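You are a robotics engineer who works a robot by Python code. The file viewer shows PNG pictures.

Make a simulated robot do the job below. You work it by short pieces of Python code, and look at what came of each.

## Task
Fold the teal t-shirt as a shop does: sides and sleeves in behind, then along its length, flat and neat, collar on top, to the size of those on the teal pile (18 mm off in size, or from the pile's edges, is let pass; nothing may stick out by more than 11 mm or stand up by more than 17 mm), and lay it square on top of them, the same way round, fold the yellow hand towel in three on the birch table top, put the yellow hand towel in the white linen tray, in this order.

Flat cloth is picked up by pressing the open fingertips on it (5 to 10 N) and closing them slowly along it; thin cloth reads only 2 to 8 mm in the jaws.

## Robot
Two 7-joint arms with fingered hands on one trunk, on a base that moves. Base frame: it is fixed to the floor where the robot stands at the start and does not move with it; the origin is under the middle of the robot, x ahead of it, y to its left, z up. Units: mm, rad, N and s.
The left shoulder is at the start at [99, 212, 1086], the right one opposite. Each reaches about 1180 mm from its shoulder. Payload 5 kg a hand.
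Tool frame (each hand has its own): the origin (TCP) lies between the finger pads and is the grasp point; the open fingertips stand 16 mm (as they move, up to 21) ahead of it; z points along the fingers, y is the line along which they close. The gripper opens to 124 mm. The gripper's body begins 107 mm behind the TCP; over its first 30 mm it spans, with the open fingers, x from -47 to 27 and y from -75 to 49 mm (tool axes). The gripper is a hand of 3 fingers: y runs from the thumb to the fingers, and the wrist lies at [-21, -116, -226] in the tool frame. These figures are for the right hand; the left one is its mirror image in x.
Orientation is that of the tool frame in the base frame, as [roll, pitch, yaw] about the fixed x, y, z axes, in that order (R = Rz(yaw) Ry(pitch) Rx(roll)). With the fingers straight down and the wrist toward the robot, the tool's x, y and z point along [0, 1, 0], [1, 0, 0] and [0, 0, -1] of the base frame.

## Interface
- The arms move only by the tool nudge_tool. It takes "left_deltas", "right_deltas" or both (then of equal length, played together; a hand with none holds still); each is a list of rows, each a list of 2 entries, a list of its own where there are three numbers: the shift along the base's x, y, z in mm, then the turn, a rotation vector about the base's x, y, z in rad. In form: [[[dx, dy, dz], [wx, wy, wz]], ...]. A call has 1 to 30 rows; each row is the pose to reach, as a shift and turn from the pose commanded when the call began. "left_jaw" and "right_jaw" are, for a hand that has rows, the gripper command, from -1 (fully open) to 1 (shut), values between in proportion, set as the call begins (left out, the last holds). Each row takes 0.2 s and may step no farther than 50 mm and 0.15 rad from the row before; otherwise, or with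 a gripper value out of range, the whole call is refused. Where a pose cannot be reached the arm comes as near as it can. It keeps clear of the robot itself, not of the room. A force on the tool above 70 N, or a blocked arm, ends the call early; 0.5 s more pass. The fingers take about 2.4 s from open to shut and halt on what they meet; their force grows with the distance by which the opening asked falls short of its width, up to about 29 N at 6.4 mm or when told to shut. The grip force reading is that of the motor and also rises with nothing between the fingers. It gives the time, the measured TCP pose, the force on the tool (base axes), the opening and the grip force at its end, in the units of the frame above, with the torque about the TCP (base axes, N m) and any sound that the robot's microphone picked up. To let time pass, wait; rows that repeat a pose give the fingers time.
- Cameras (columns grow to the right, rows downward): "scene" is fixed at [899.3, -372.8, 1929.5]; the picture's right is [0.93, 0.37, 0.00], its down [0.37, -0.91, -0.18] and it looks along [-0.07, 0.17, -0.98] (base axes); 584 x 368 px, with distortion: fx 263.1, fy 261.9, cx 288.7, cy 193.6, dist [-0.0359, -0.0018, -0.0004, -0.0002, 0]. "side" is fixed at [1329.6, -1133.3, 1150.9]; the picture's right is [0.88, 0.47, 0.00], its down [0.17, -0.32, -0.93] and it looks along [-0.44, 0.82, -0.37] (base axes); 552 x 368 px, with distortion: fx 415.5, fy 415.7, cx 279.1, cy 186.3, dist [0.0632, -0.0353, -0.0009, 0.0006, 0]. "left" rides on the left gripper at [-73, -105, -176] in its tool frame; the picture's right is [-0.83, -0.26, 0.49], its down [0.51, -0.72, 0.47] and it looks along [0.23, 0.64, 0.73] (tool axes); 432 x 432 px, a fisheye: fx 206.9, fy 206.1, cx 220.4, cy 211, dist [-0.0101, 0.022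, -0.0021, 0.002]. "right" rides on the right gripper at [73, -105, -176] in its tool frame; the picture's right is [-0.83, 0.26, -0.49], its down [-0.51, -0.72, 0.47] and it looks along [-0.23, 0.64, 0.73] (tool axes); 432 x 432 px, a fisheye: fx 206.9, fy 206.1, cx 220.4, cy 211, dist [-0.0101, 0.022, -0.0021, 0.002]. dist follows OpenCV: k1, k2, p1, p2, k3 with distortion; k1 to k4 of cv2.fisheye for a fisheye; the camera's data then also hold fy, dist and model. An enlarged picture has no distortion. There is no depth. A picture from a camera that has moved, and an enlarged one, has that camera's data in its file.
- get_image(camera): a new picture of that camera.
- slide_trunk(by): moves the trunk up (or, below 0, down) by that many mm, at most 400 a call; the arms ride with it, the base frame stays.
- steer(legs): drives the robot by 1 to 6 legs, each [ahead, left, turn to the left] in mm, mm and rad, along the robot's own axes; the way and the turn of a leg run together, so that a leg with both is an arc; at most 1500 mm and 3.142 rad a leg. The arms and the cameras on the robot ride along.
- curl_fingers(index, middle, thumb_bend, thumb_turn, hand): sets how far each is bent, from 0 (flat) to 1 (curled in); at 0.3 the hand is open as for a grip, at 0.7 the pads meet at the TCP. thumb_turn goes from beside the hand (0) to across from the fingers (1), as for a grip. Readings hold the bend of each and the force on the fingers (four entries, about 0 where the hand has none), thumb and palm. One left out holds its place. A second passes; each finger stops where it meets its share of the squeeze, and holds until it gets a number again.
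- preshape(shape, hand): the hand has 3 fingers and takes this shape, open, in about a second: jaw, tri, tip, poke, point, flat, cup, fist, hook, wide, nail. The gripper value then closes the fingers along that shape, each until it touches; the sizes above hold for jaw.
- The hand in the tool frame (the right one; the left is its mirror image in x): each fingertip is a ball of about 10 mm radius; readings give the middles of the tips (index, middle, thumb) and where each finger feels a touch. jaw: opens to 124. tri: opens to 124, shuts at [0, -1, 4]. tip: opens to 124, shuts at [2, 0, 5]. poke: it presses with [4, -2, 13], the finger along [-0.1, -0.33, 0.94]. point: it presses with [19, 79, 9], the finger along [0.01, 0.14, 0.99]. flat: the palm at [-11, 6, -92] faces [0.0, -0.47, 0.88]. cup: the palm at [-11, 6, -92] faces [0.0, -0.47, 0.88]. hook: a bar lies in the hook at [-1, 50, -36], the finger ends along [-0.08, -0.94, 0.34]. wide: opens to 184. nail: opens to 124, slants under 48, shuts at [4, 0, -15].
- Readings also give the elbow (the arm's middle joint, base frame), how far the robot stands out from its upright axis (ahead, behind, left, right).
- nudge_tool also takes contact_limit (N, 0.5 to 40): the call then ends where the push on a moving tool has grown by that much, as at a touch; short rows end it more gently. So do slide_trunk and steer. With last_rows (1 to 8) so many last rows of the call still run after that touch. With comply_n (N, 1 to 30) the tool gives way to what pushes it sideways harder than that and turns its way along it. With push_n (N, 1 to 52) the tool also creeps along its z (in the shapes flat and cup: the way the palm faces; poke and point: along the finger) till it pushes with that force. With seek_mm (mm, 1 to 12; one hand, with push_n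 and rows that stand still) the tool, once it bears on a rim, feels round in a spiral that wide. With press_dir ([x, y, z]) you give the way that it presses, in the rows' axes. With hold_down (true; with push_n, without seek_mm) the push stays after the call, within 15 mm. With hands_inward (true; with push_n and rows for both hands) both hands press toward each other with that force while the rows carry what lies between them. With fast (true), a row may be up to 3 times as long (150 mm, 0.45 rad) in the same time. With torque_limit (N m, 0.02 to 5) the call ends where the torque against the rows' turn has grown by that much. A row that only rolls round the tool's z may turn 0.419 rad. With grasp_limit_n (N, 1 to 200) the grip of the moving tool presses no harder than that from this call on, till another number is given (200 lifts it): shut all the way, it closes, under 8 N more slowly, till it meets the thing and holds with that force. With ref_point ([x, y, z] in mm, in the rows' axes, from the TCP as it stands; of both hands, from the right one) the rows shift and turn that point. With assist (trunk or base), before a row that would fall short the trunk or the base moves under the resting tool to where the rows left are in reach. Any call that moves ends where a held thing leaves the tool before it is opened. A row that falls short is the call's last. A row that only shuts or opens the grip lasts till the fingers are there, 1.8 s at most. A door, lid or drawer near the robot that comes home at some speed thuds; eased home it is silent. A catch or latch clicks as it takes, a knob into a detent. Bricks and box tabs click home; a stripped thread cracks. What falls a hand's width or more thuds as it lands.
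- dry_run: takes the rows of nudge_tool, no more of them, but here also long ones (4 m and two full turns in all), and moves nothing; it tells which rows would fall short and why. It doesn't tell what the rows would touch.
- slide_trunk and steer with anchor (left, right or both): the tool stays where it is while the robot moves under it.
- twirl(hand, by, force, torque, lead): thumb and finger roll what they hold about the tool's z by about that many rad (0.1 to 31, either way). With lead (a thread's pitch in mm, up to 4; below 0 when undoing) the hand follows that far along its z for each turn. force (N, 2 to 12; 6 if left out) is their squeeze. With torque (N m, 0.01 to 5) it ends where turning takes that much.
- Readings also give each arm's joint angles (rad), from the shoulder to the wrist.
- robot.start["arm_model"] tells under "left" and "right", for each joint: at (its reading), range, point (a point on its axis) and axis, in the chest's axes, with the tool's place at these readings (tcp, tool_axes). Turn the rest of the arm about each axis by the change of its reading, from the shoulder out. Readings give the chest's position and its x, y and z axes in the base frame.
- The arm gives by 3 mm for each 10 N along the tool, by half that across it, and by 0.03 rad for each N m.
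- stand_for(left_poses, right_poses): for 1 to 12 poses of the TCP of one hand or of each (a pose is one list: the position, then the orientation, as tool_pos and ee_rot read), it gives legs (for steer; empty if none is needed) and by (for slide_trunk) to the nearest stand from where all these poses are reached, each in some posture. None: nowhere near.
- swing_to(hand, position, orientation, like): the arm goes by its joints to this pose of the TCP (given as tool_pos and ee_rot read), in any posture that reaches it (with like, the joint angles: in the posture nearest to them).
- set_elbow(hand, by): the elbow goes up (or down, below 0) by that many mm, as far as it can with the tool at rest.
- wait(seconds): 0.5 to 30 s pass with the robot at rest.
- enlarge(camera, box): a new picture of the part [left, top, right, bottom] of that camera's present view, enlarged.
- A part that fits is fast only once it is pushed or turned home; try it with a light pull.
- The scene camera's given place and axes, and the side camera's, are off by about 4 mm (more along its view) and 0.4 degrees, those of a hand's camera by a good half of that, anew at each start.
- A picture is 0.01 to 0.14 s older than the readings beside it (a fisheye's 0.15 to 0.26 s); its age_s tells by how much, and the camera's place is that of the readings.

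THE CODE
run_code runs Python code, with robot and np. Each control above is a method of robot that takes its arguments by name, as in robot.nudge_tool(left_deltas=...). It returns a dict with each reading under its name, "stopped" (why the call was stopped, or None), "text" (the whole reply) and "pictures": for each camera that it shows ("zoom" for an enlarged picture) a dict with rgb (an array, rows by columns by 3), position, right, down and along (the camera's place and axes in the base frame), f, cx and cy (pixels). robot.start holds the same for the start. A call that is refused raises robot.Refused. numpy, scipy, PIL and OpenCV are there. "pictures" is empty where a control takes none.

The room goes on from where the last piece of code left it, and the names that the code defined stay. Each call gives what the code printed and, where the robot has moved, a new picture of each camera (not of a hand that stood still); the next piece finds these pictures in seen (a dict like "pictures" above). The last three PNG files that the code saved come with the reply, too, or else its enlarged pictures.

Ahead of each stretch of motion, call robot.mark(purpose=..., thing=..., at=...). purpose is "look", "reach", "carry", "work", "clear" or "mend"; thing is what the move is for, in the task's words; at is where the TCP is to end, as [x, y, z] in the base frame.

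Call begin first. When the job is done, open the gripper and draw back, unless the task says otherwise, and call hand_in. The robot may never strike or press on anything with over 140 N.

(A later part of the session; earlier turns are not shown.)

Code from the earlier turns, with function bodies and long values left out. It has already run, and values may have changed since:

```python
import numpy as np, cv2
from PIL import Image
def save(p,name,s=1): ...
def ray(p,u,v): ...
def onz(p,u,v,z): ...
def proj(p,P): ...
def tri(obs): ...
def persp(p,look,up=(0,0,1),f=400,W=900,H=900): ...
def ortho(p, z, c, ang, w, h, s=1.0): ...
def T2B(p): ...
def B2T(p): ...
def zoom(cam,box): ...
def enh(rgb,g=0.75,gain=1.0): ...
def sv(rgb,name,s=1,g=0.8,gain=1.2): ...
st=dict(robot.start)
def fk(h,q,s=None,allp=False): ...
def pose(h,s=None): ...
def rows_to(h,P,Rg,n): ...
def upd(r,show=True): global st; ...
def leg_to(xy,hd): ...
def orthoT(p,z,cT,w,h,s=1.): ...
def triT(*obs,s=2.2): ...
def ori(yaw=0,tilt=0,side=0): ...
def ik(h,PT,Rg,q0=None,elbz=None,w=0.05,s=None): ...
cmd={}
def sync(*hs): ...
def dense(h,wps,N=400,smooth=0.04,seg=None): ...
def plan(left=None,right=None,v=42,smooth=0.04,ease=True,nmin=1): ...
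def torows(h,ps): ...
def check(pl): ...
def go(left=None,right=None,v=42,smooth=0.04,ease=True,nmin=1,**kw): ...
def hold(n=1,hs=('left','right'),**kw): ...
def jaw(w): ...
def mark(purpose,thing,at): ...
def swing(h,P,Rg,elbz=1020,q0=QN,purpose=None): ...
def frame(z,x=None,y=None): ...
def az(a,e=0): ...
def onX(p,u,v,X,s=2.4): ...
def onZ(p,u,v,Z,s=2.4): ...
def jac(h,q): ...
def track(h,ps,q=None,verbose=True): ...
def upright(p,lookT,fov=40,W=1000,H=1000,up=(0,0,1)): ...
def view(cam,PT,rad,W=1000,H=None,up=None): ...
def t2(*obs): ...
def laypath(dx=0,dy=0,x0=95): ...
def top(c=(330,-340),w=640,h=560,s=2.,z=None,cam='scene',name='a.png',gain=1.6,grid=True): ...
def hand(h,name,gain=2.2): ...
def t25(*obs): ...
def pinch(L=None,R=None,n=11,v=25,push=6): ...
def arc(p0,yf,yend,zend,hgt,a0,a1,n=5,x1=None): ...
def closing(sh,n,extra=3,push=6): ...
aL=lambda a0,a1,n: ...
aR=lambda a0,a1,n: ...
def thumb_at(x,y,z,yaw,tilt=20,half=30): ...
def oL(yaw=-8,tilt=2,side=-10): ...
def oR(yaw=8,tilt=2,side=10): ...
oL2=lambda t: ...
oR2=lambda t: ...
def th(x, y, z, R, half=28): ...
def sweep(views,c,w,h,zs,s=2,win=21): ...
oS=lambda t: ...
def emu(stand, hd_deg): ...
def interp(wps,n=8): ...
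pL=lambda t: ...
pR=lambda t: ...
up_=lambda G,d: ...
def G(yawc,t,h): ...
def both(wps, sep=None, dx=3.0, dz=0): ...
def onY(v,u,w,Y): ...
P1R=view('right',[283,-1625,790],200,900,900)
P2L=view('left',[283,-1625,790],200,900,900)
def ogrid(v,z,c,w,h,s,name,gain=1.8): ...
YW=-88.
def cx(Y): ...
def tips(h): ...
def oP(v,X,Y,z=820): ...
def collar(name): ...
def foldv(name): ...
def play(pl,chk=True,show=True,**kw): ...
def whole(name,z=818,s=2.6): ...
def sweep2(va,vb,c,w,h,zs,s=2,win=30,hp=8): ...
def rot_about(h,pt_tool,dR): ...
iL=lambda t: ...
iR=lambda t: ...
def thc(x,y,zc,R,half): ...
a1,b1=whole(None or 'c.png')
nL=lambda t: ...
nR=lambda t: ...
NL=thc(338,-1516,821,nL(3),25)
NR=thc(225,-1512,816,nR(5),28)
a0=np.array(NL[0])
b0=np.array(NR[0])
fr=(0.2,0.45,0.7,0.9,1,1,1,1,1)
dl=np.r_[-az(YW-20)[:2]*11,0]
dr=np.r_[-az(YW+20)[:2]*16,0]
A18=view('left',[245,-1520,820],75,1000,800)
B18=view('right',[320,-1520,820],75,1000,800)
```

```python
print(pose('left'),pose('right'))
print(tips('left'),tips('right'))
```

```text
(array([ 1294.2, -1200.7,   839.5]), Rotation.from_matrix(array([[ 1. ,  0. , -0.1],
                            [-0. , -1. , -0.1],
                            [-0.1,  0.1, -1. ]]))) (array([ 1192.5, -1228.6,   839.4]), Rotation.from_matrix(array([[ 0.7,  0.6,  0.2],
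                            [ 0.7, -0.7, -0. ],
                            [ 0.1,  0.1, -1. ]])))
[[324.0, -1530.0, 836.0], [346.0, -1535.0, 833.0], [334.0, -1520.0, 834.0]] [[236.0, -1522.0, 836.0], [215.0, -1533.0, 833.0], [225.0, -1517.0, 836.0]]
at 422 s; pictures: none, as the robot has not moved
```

```python
a,b=collar('c0.png'); hand('left','hl.png'); hand('right','hr.png')
```

```text
at 422 s; pictures: c0.png, hl.png, hr.png
```

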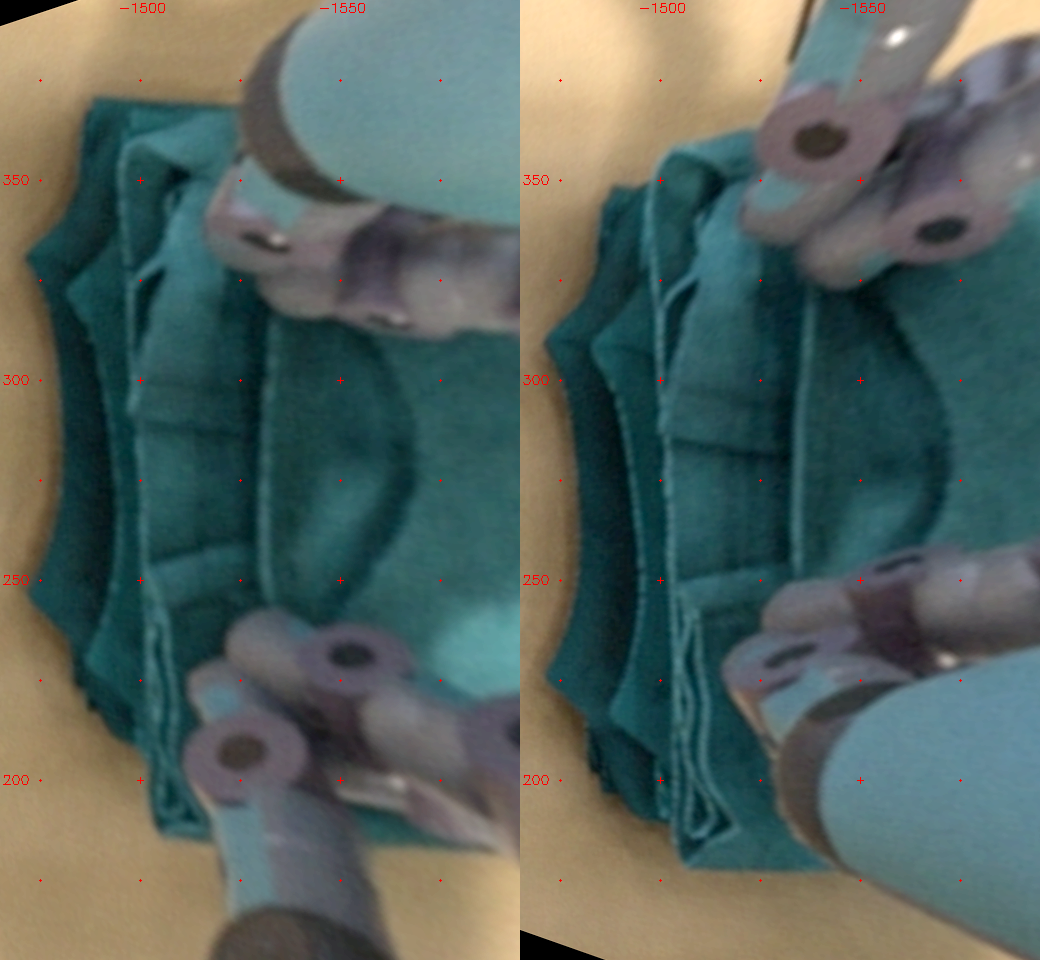

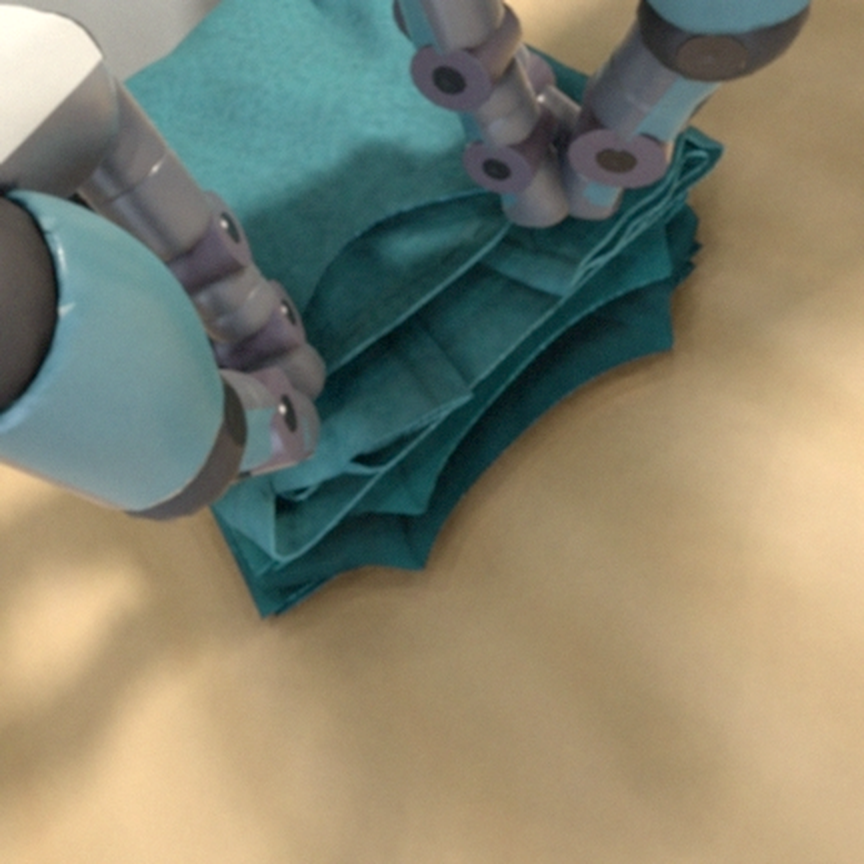

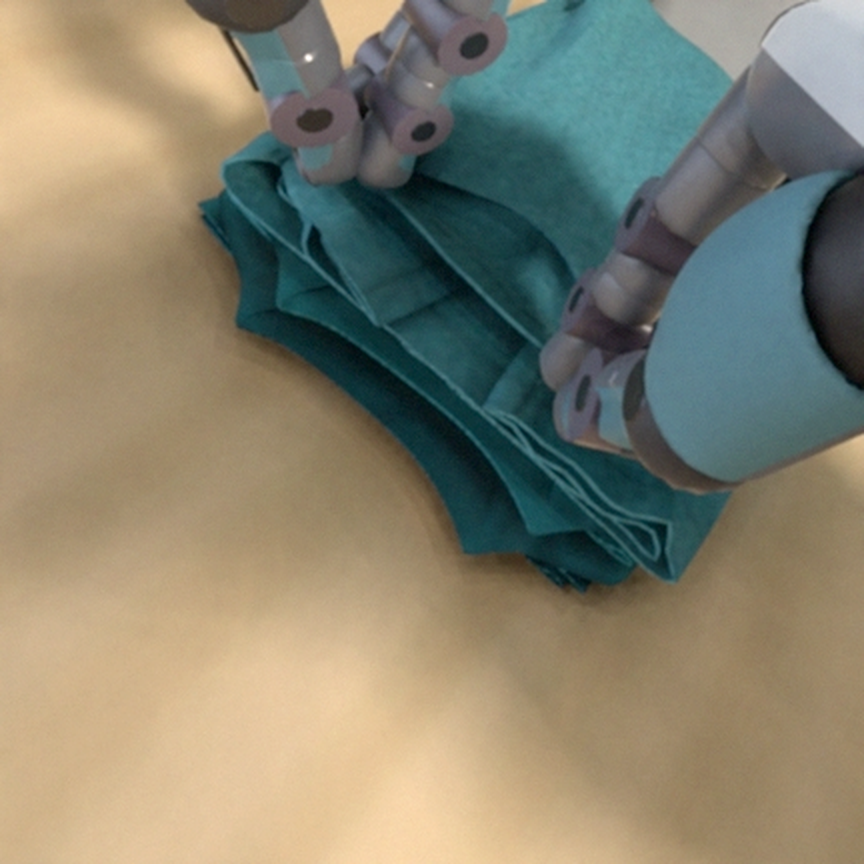

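```python
mark('work','teal t-shirt',[275,-1500,840])
go(left=[([330,-1513,843],nL(10))],right=[([224,-1510,843],nR(11))],v=8,show=False)
a,b=collar('c0.png'); hand('left','hl.png'); hand('right','hr.png')
print(st['left_force'],st['right_force'])
```

```text
[0.0, 0.1, 1.1] [-0.6, 0.5, 1.3]
at 423 s; pictures: scene, right, left, side, c0.png, hl.png, hr.png
```

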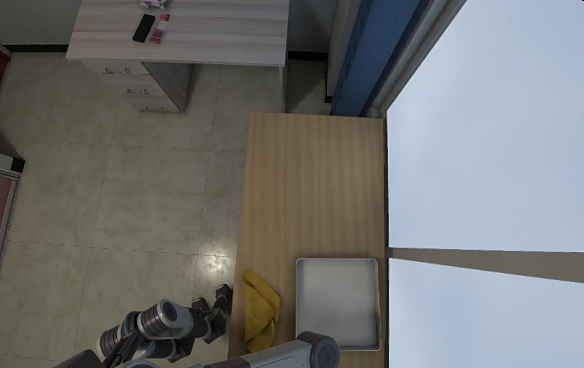

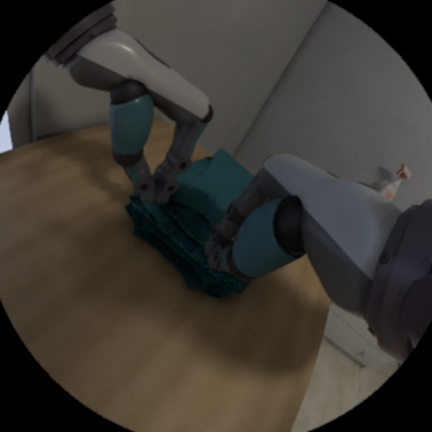

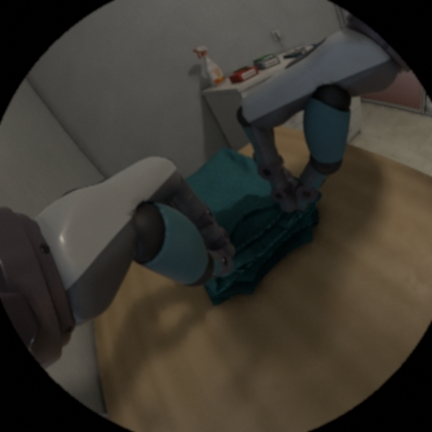

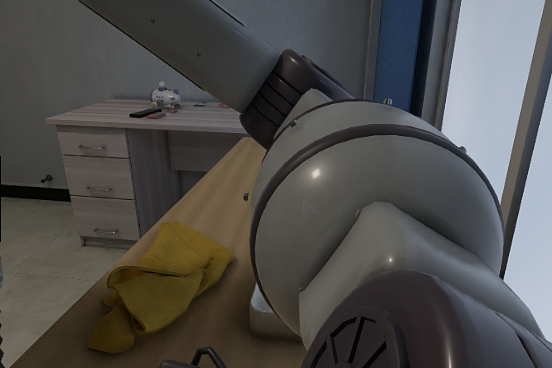

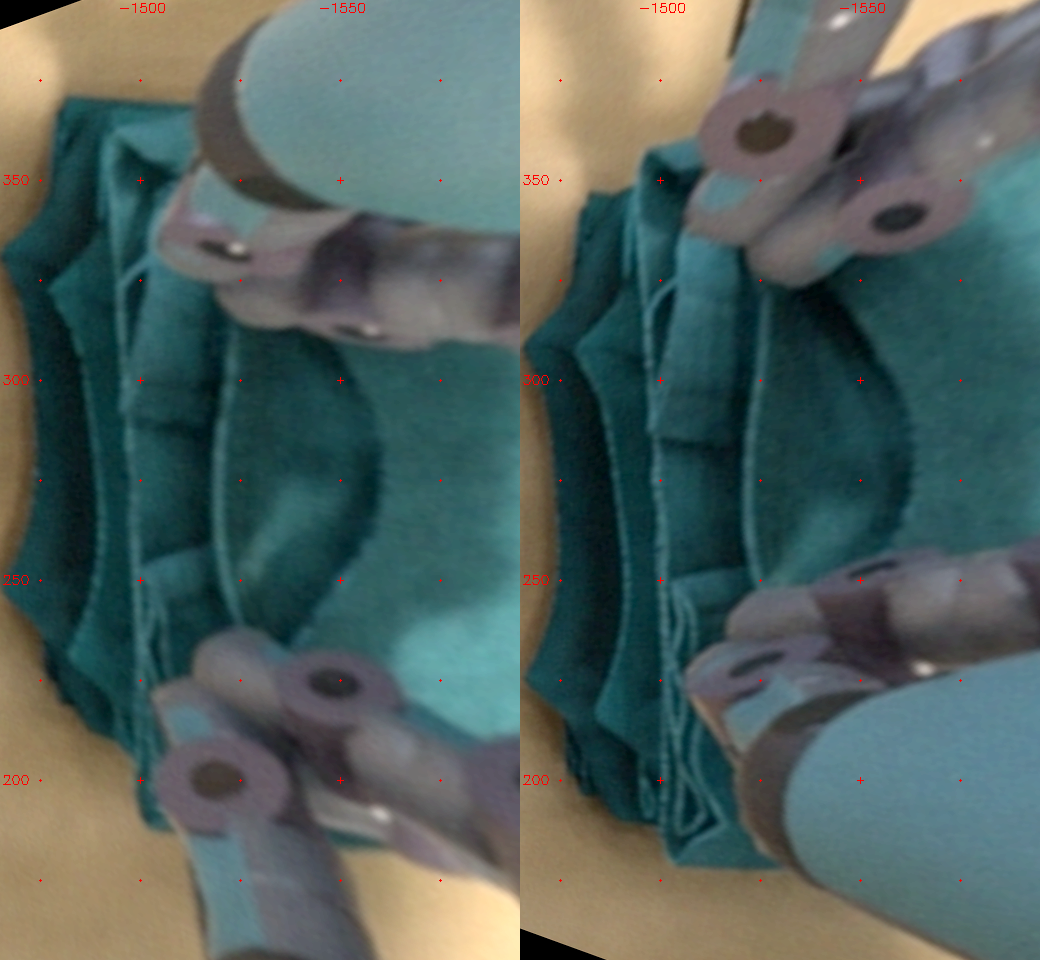

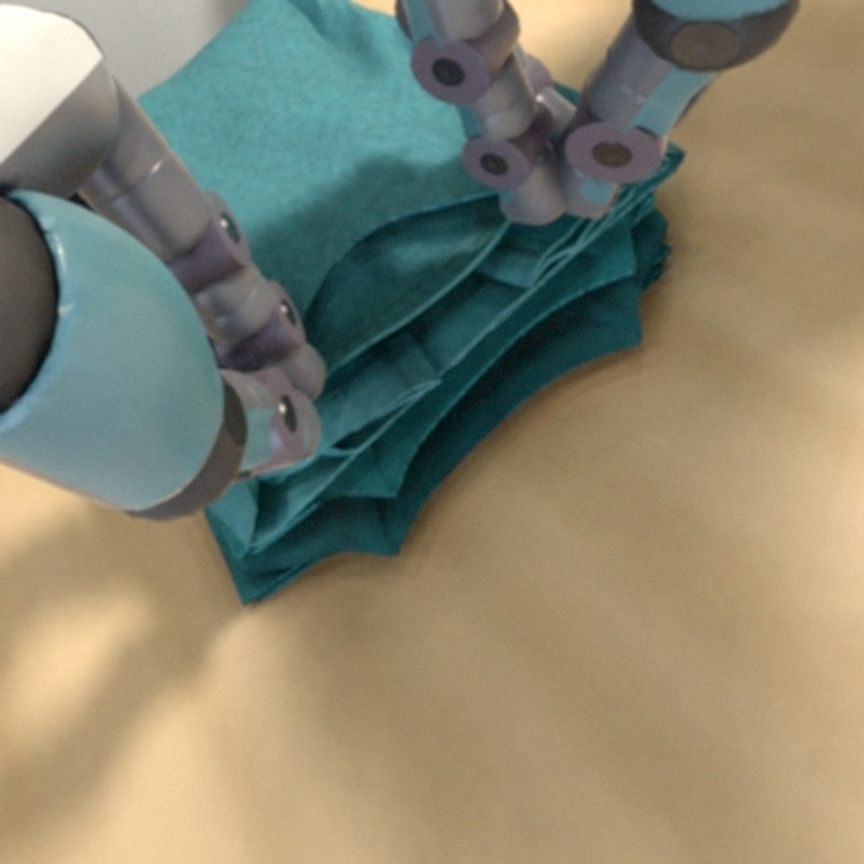

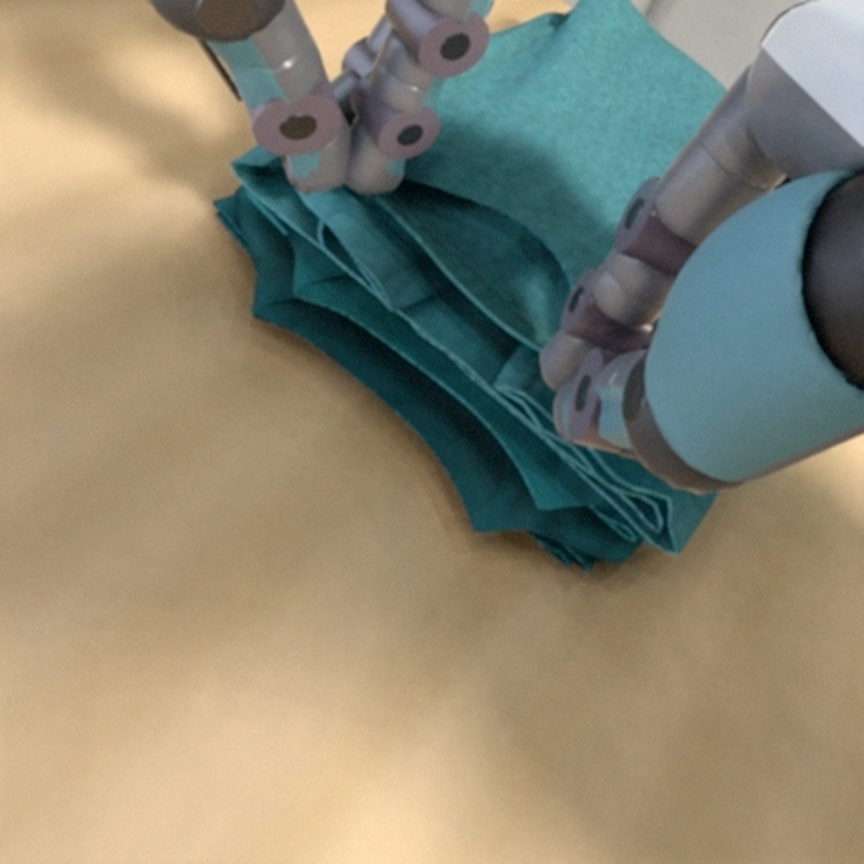

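```python
a=view('left',[335,-1505,820],55,800,800);b=view('right',[335,-1505,820],55,800,800)
Image.fromarray(np.hstack([enh(a['rgb'],0.8,2.6),enh(b['rgb'],0.8,2.6)])).save('z.png')
print(tips('left'),tips('right'),st['left_finger forces'],st['right_finger forces'])
```

```text
[[322.0, -1515.0, 840.0], [344.0, -1520.0, 837.0], [333.0, -1505.0, 837.0]] [[234.0, -1510.0, 840.0], [213.0, -1521.0, 837.0], [222.0, -1505.0, 839.0]] [0.0, 0.0, 0.0, 0.0, 0.0, 0.1] [0.0, 0.1, 0.0, 0.1, 0.1, 0.0]
at 423 s; pictures: z.png
```

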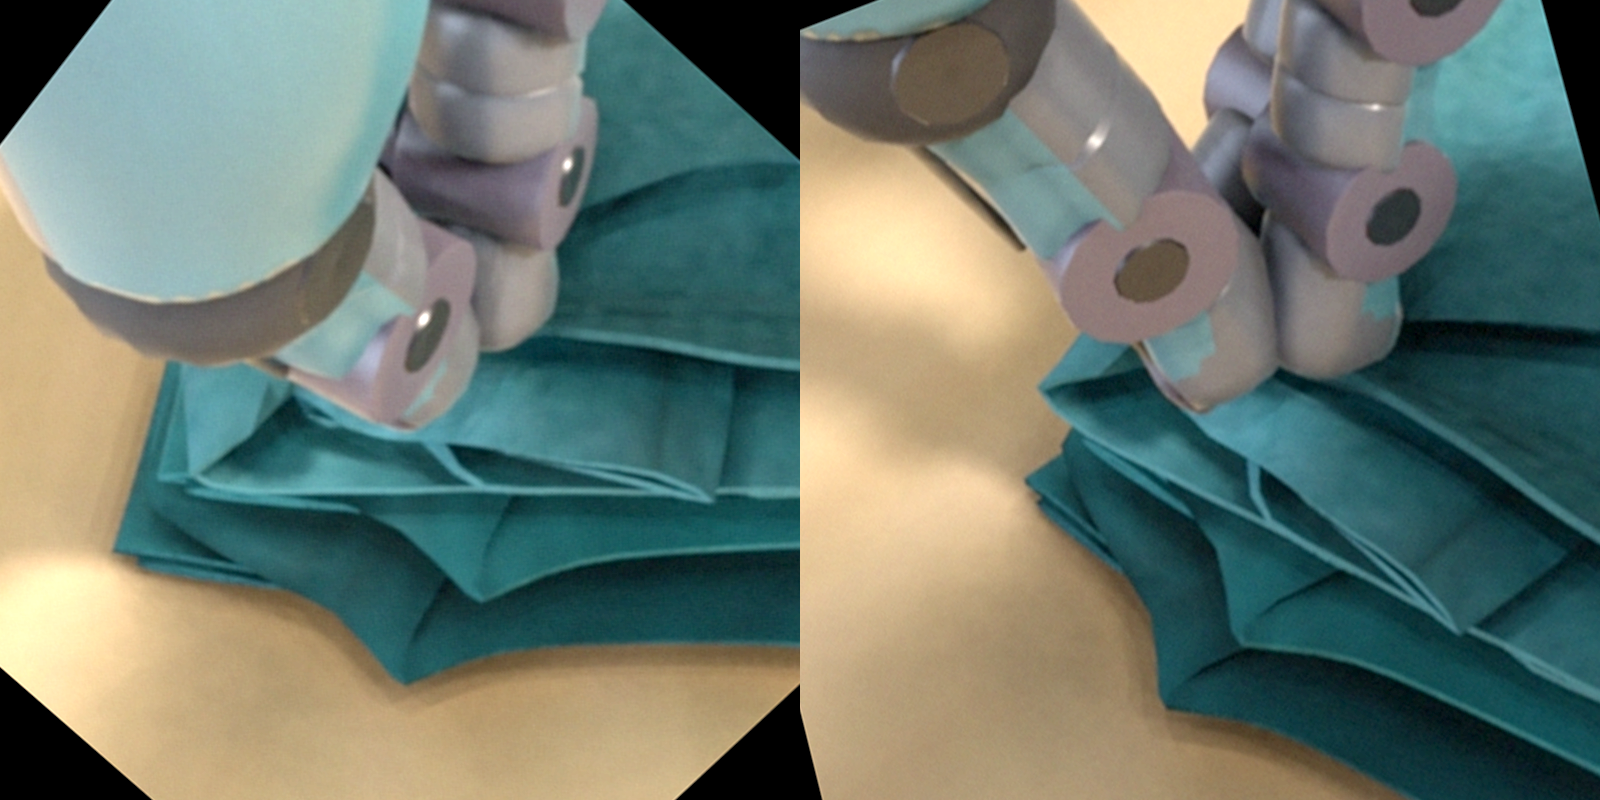

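```python
for nm,(u1,v1,u2,v2) in dict(top=(430,440,455,457),low=(478,487,470,522),flap=(712,500,663,632),corner=(190,478,240,387),tip2=(482,598,443,643),tip1=(405,684,368,706)).items():
    print(nm,t2((a,u1,v1),(b,u2,v2)))
sv(robot.enlarge(camera='right',box=[110,180,200,250])['pictures']['zoom']['rgb'],'z2.png',2,gain=2.6)
```

```text
top (array([  330.9, -1511.3,   804.6]), [1.4, 1.4])
low (array([  323.4, -1505.5,   801.1]), [1.1, 1.1])
flap (array([  290. , -1503.6,   804.7]), [1.2, 1.2])
corner (array([  365.2, -1502.6,   803.9]), [1.6, 1.6])
tip2 (array([  321.8, -1497.7,   782.6]), [1.1, 1.1])
tip1 (array([  333.1, -1493.5,   761.4]), [1.3, 1.3])
at 423 s; pictures: z2.png
```

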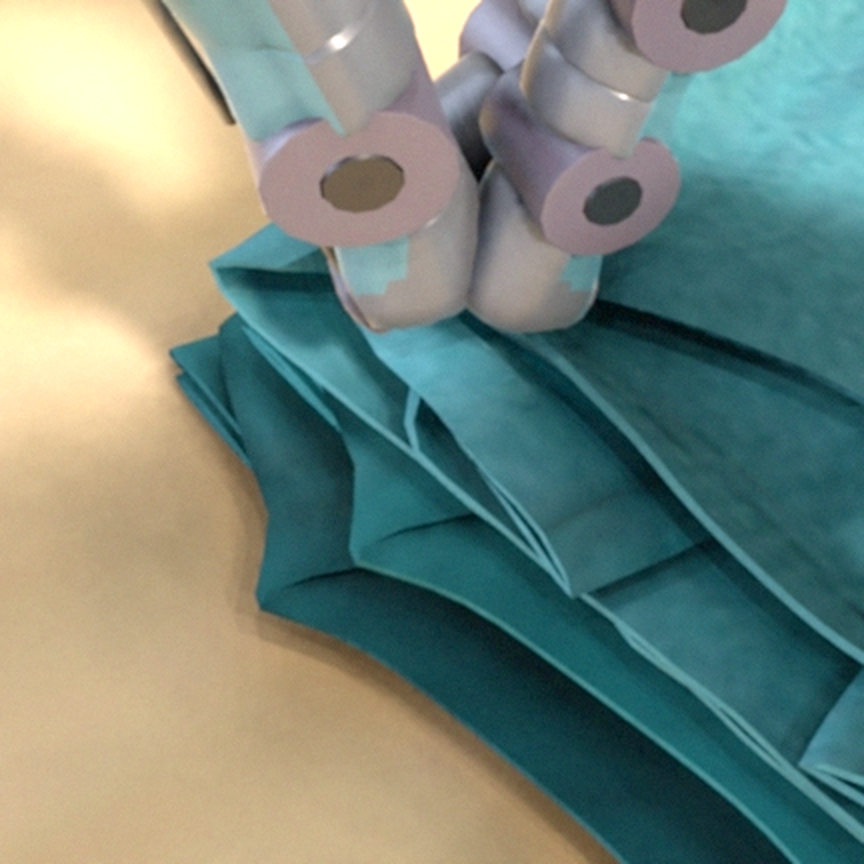

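```python
a,b=whole('w.png')
a2,b2=collar('c0.png')
for z in (805,812,820,828):
    pass
Image.fromarray(np.vstack([np.hstack([ogrid(v,z,(275,-1540),110,120,4,None,gain=2.4) for z in (806,814,822)]) for v in(a2,b2)])).save('c1.png')
```

```text
at 423 s; pictures: w.png, c0.png, c1.png
```

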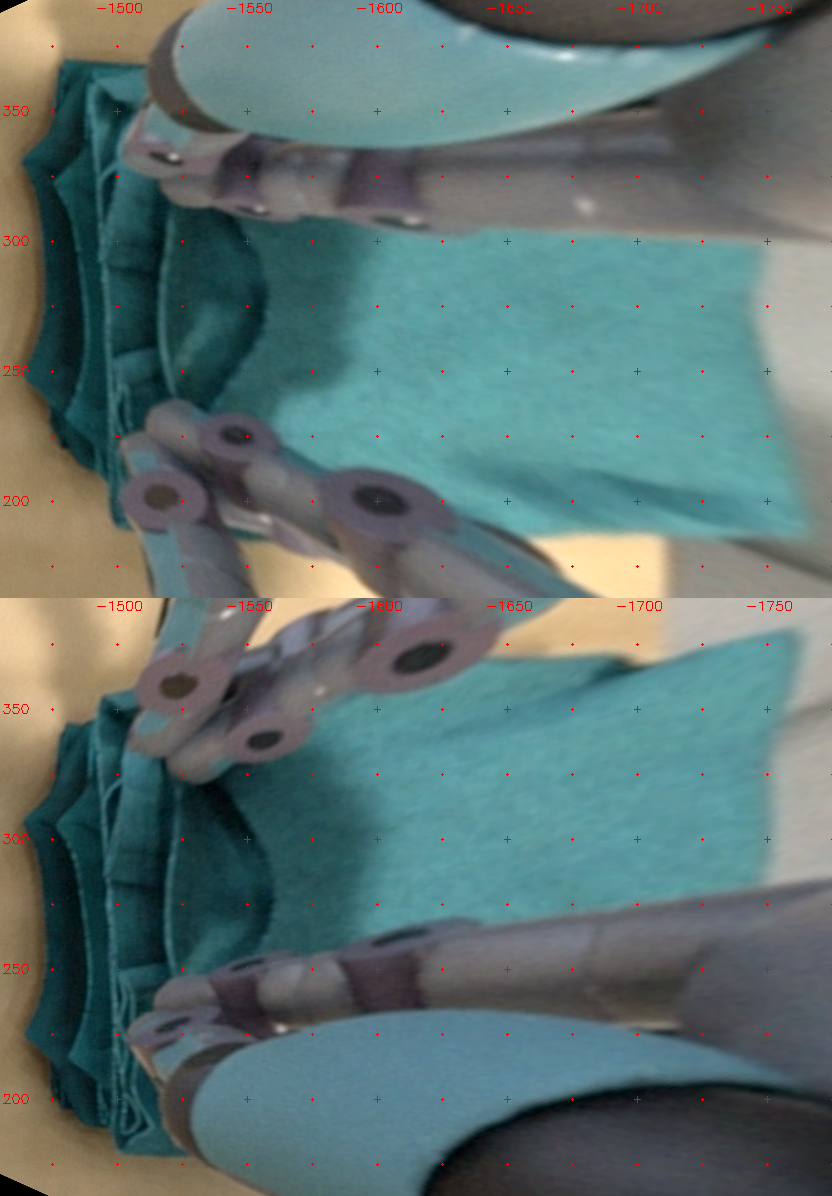

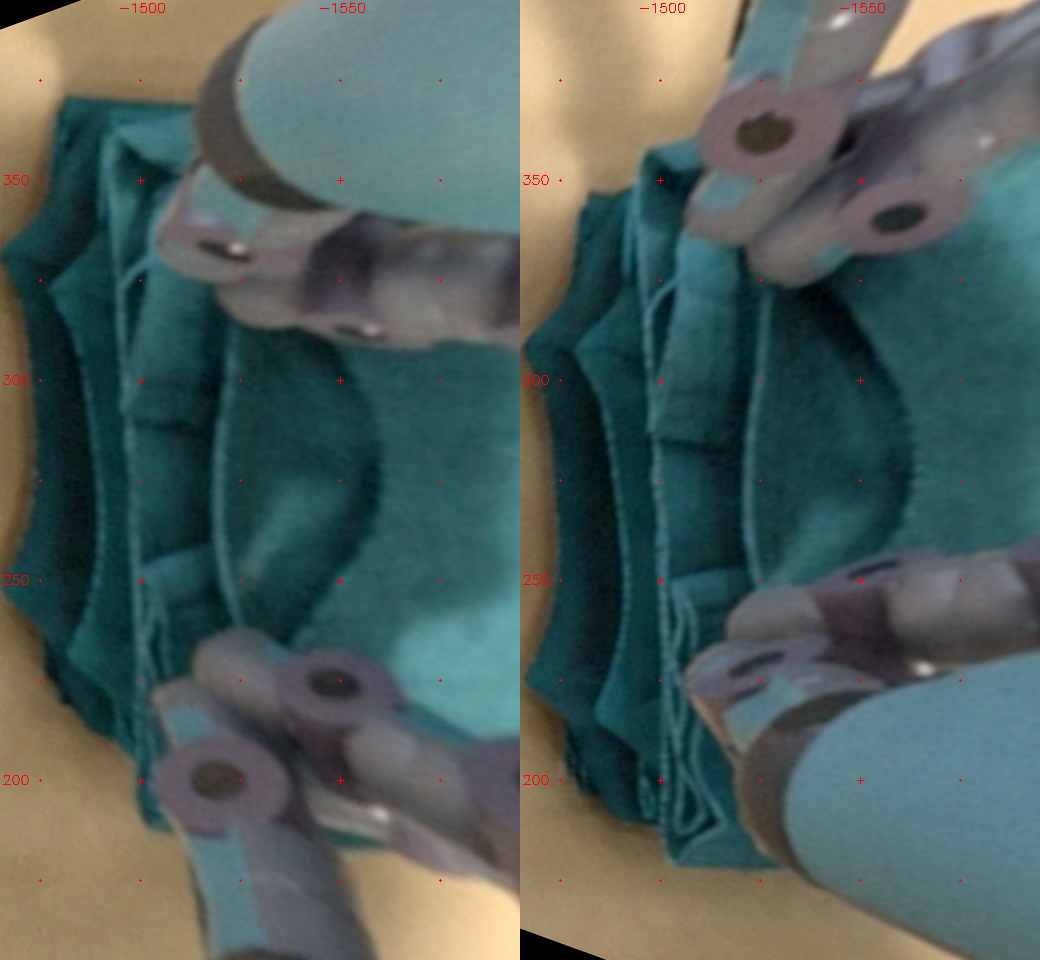

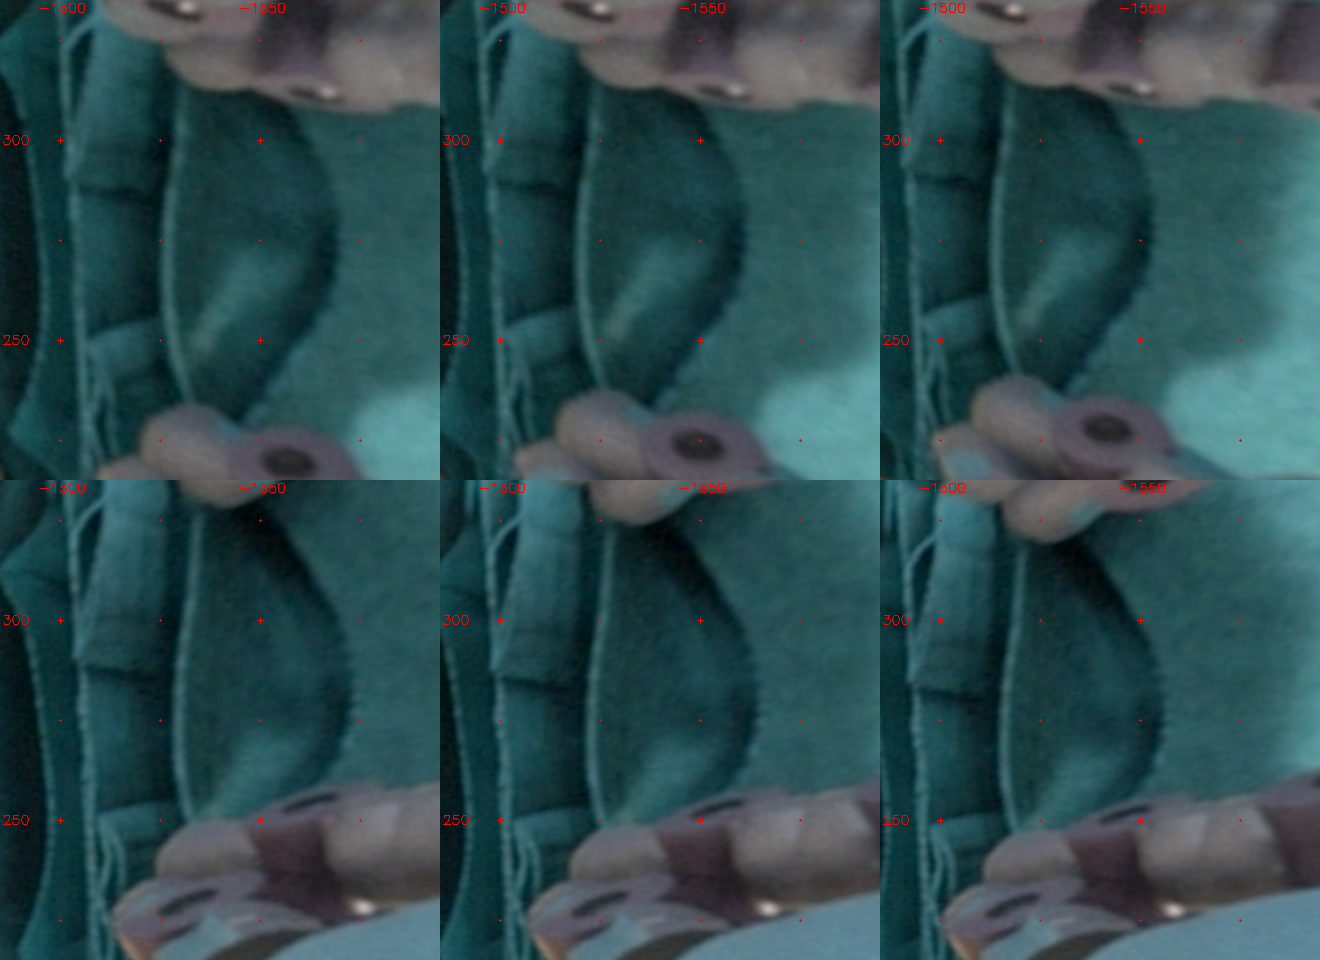

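```python
mark('work','teal t-shirt',[272,-1497,830])
go(left=[([327,-1503,841],nL(15)),([325,-1500,831],nL(19))],right=[([221,-1501,841],nR(15)),([219,-1499,831],nR(19))],v=8,show=False)
a,b=collar('c0.png'); hand('left','hl.png'); hand('right','hr.png')
print(st['left_force'],st['right_force'],tips('left'),tips('right'))
```

```text
[1.3, -0.2, 0.3] [-0.3, -0.1, -0.2] [[316.0, -1502.0, 828.0], [337.0, -1507.0, 825.0], [326.0, -1492.0, 824.0]] [[229.0, -1498.0, 828.0], [208.0, -1509.0, 825.0], [217.0, -1493.0, 825.0]]
at 426 s; pictures: scene, right, left, side, c0.png, hl.png, hr.png
```

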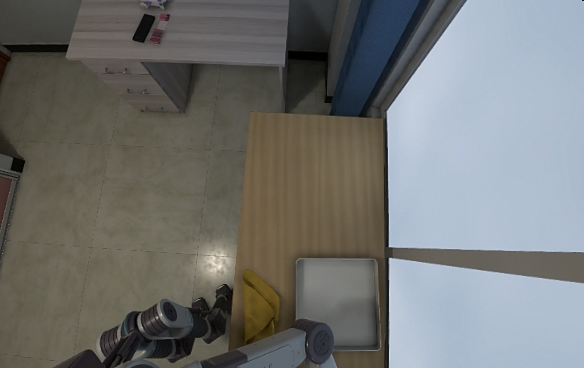

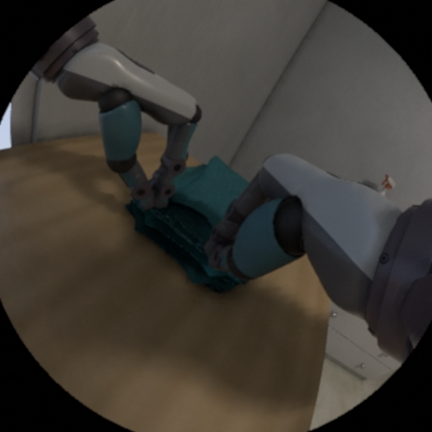

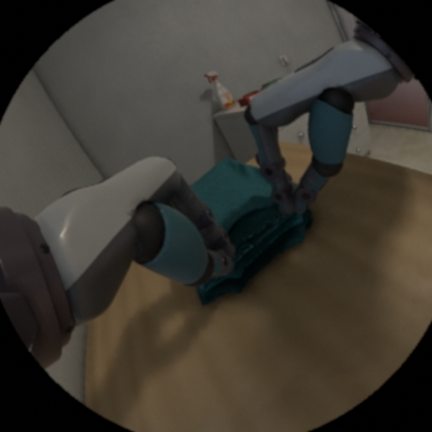

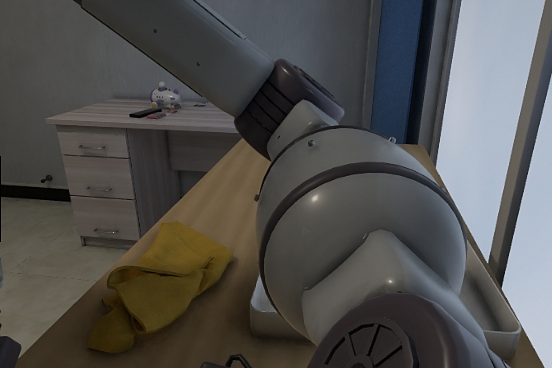

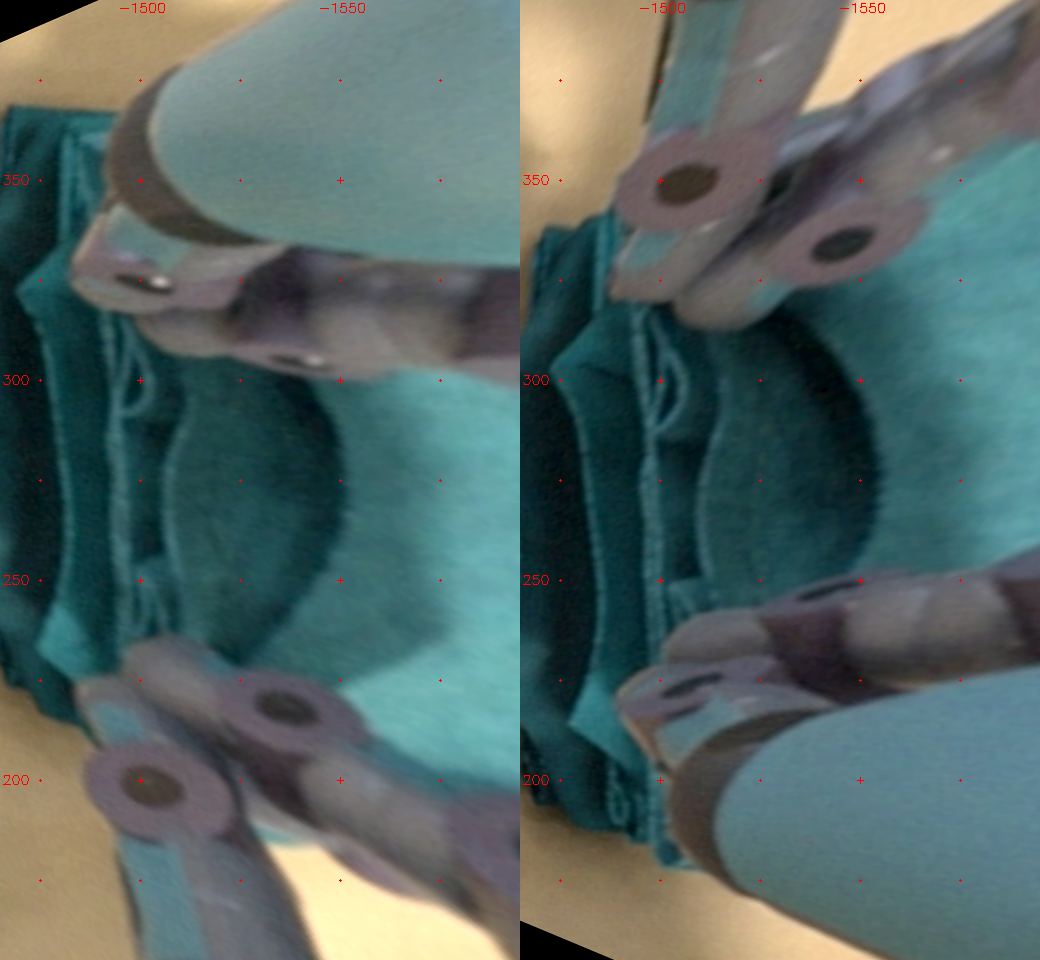

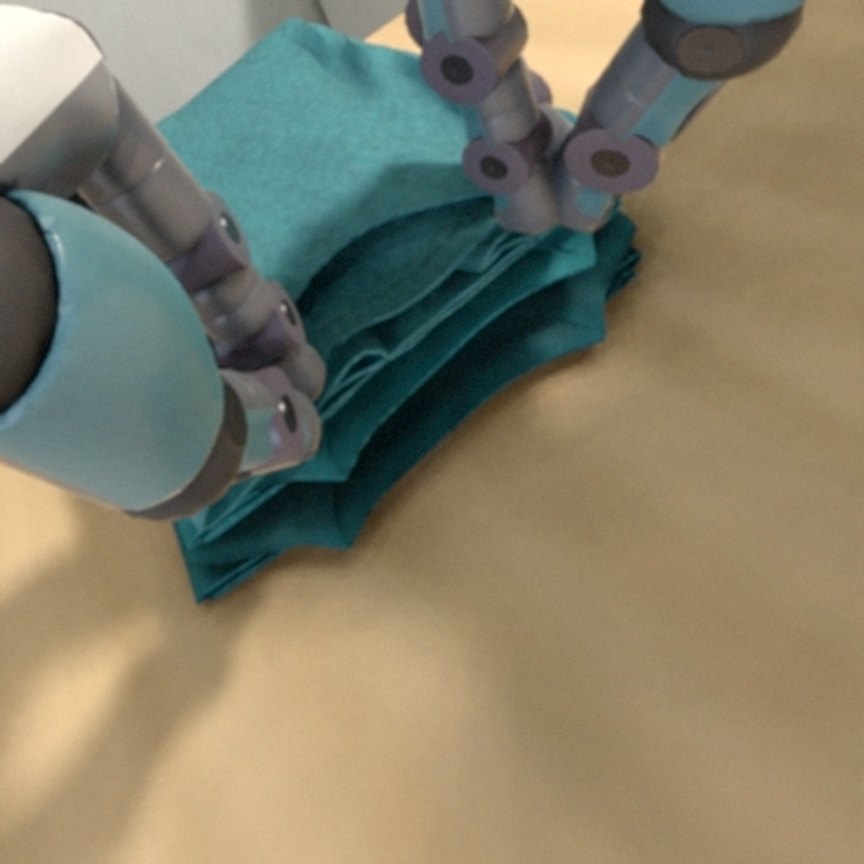

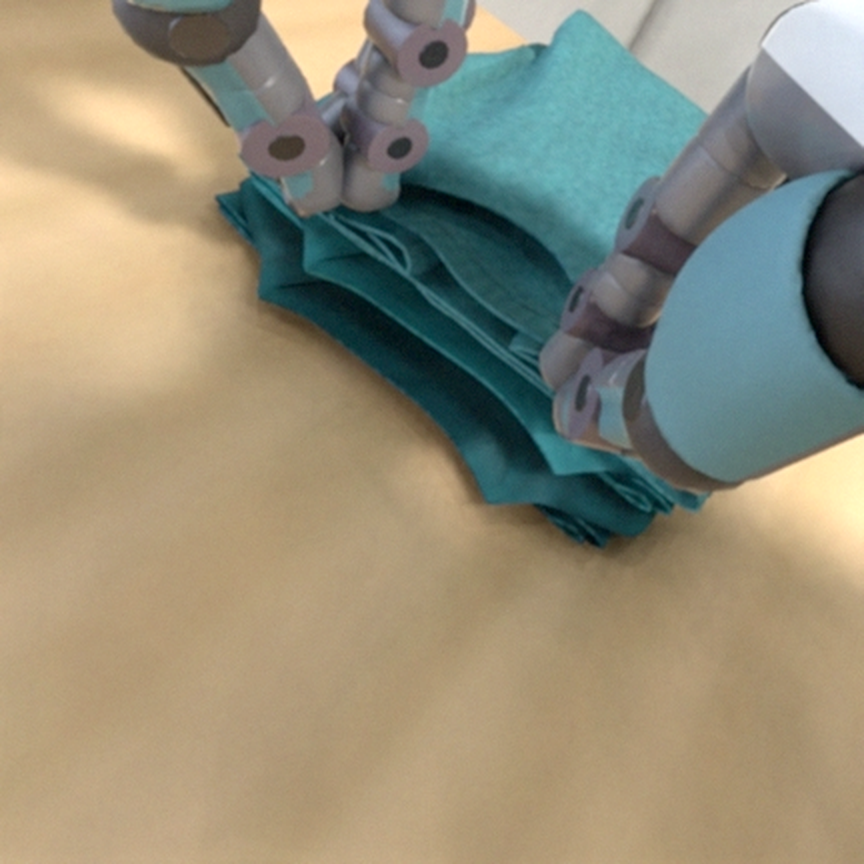

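```python
mark('clear','teal t-shirt',[277,-1470,880])
pl={h:[(cmd[h][0]+np.array([0,12,2.])*k/4,cmd[h][1]) for k in (1,2,3,4)] for h in('left','right')}
play(pl,chk=False,show=False,left_jaw=jaw(30),right_jaw=jaw(30))
print(tips('left'),tips('right'))
go(left=[([326,-1470,838],nL(19)),([334,-1455,865],nL(15))],right=[([217,-1470,838],nR(19)),([210,-1455,865],nR(15))],v=14,show=False)
a,b=collar('c0.png'); hand('left','hl.png'); hand('right','hr.png')
```

```text
[[308.0, -1509.0, 836.0], [331.0, -1517.0, 835.0], [330.0, -1466.0, 819.0]] [[237.0, -1506.0, 836.0], [216.0, -1515.0, 832.0], [211.0, -1465.0, 820.0]]
at 428 s; pictures: scene, right, left, side, c0.png, hl.png, hr.png
```

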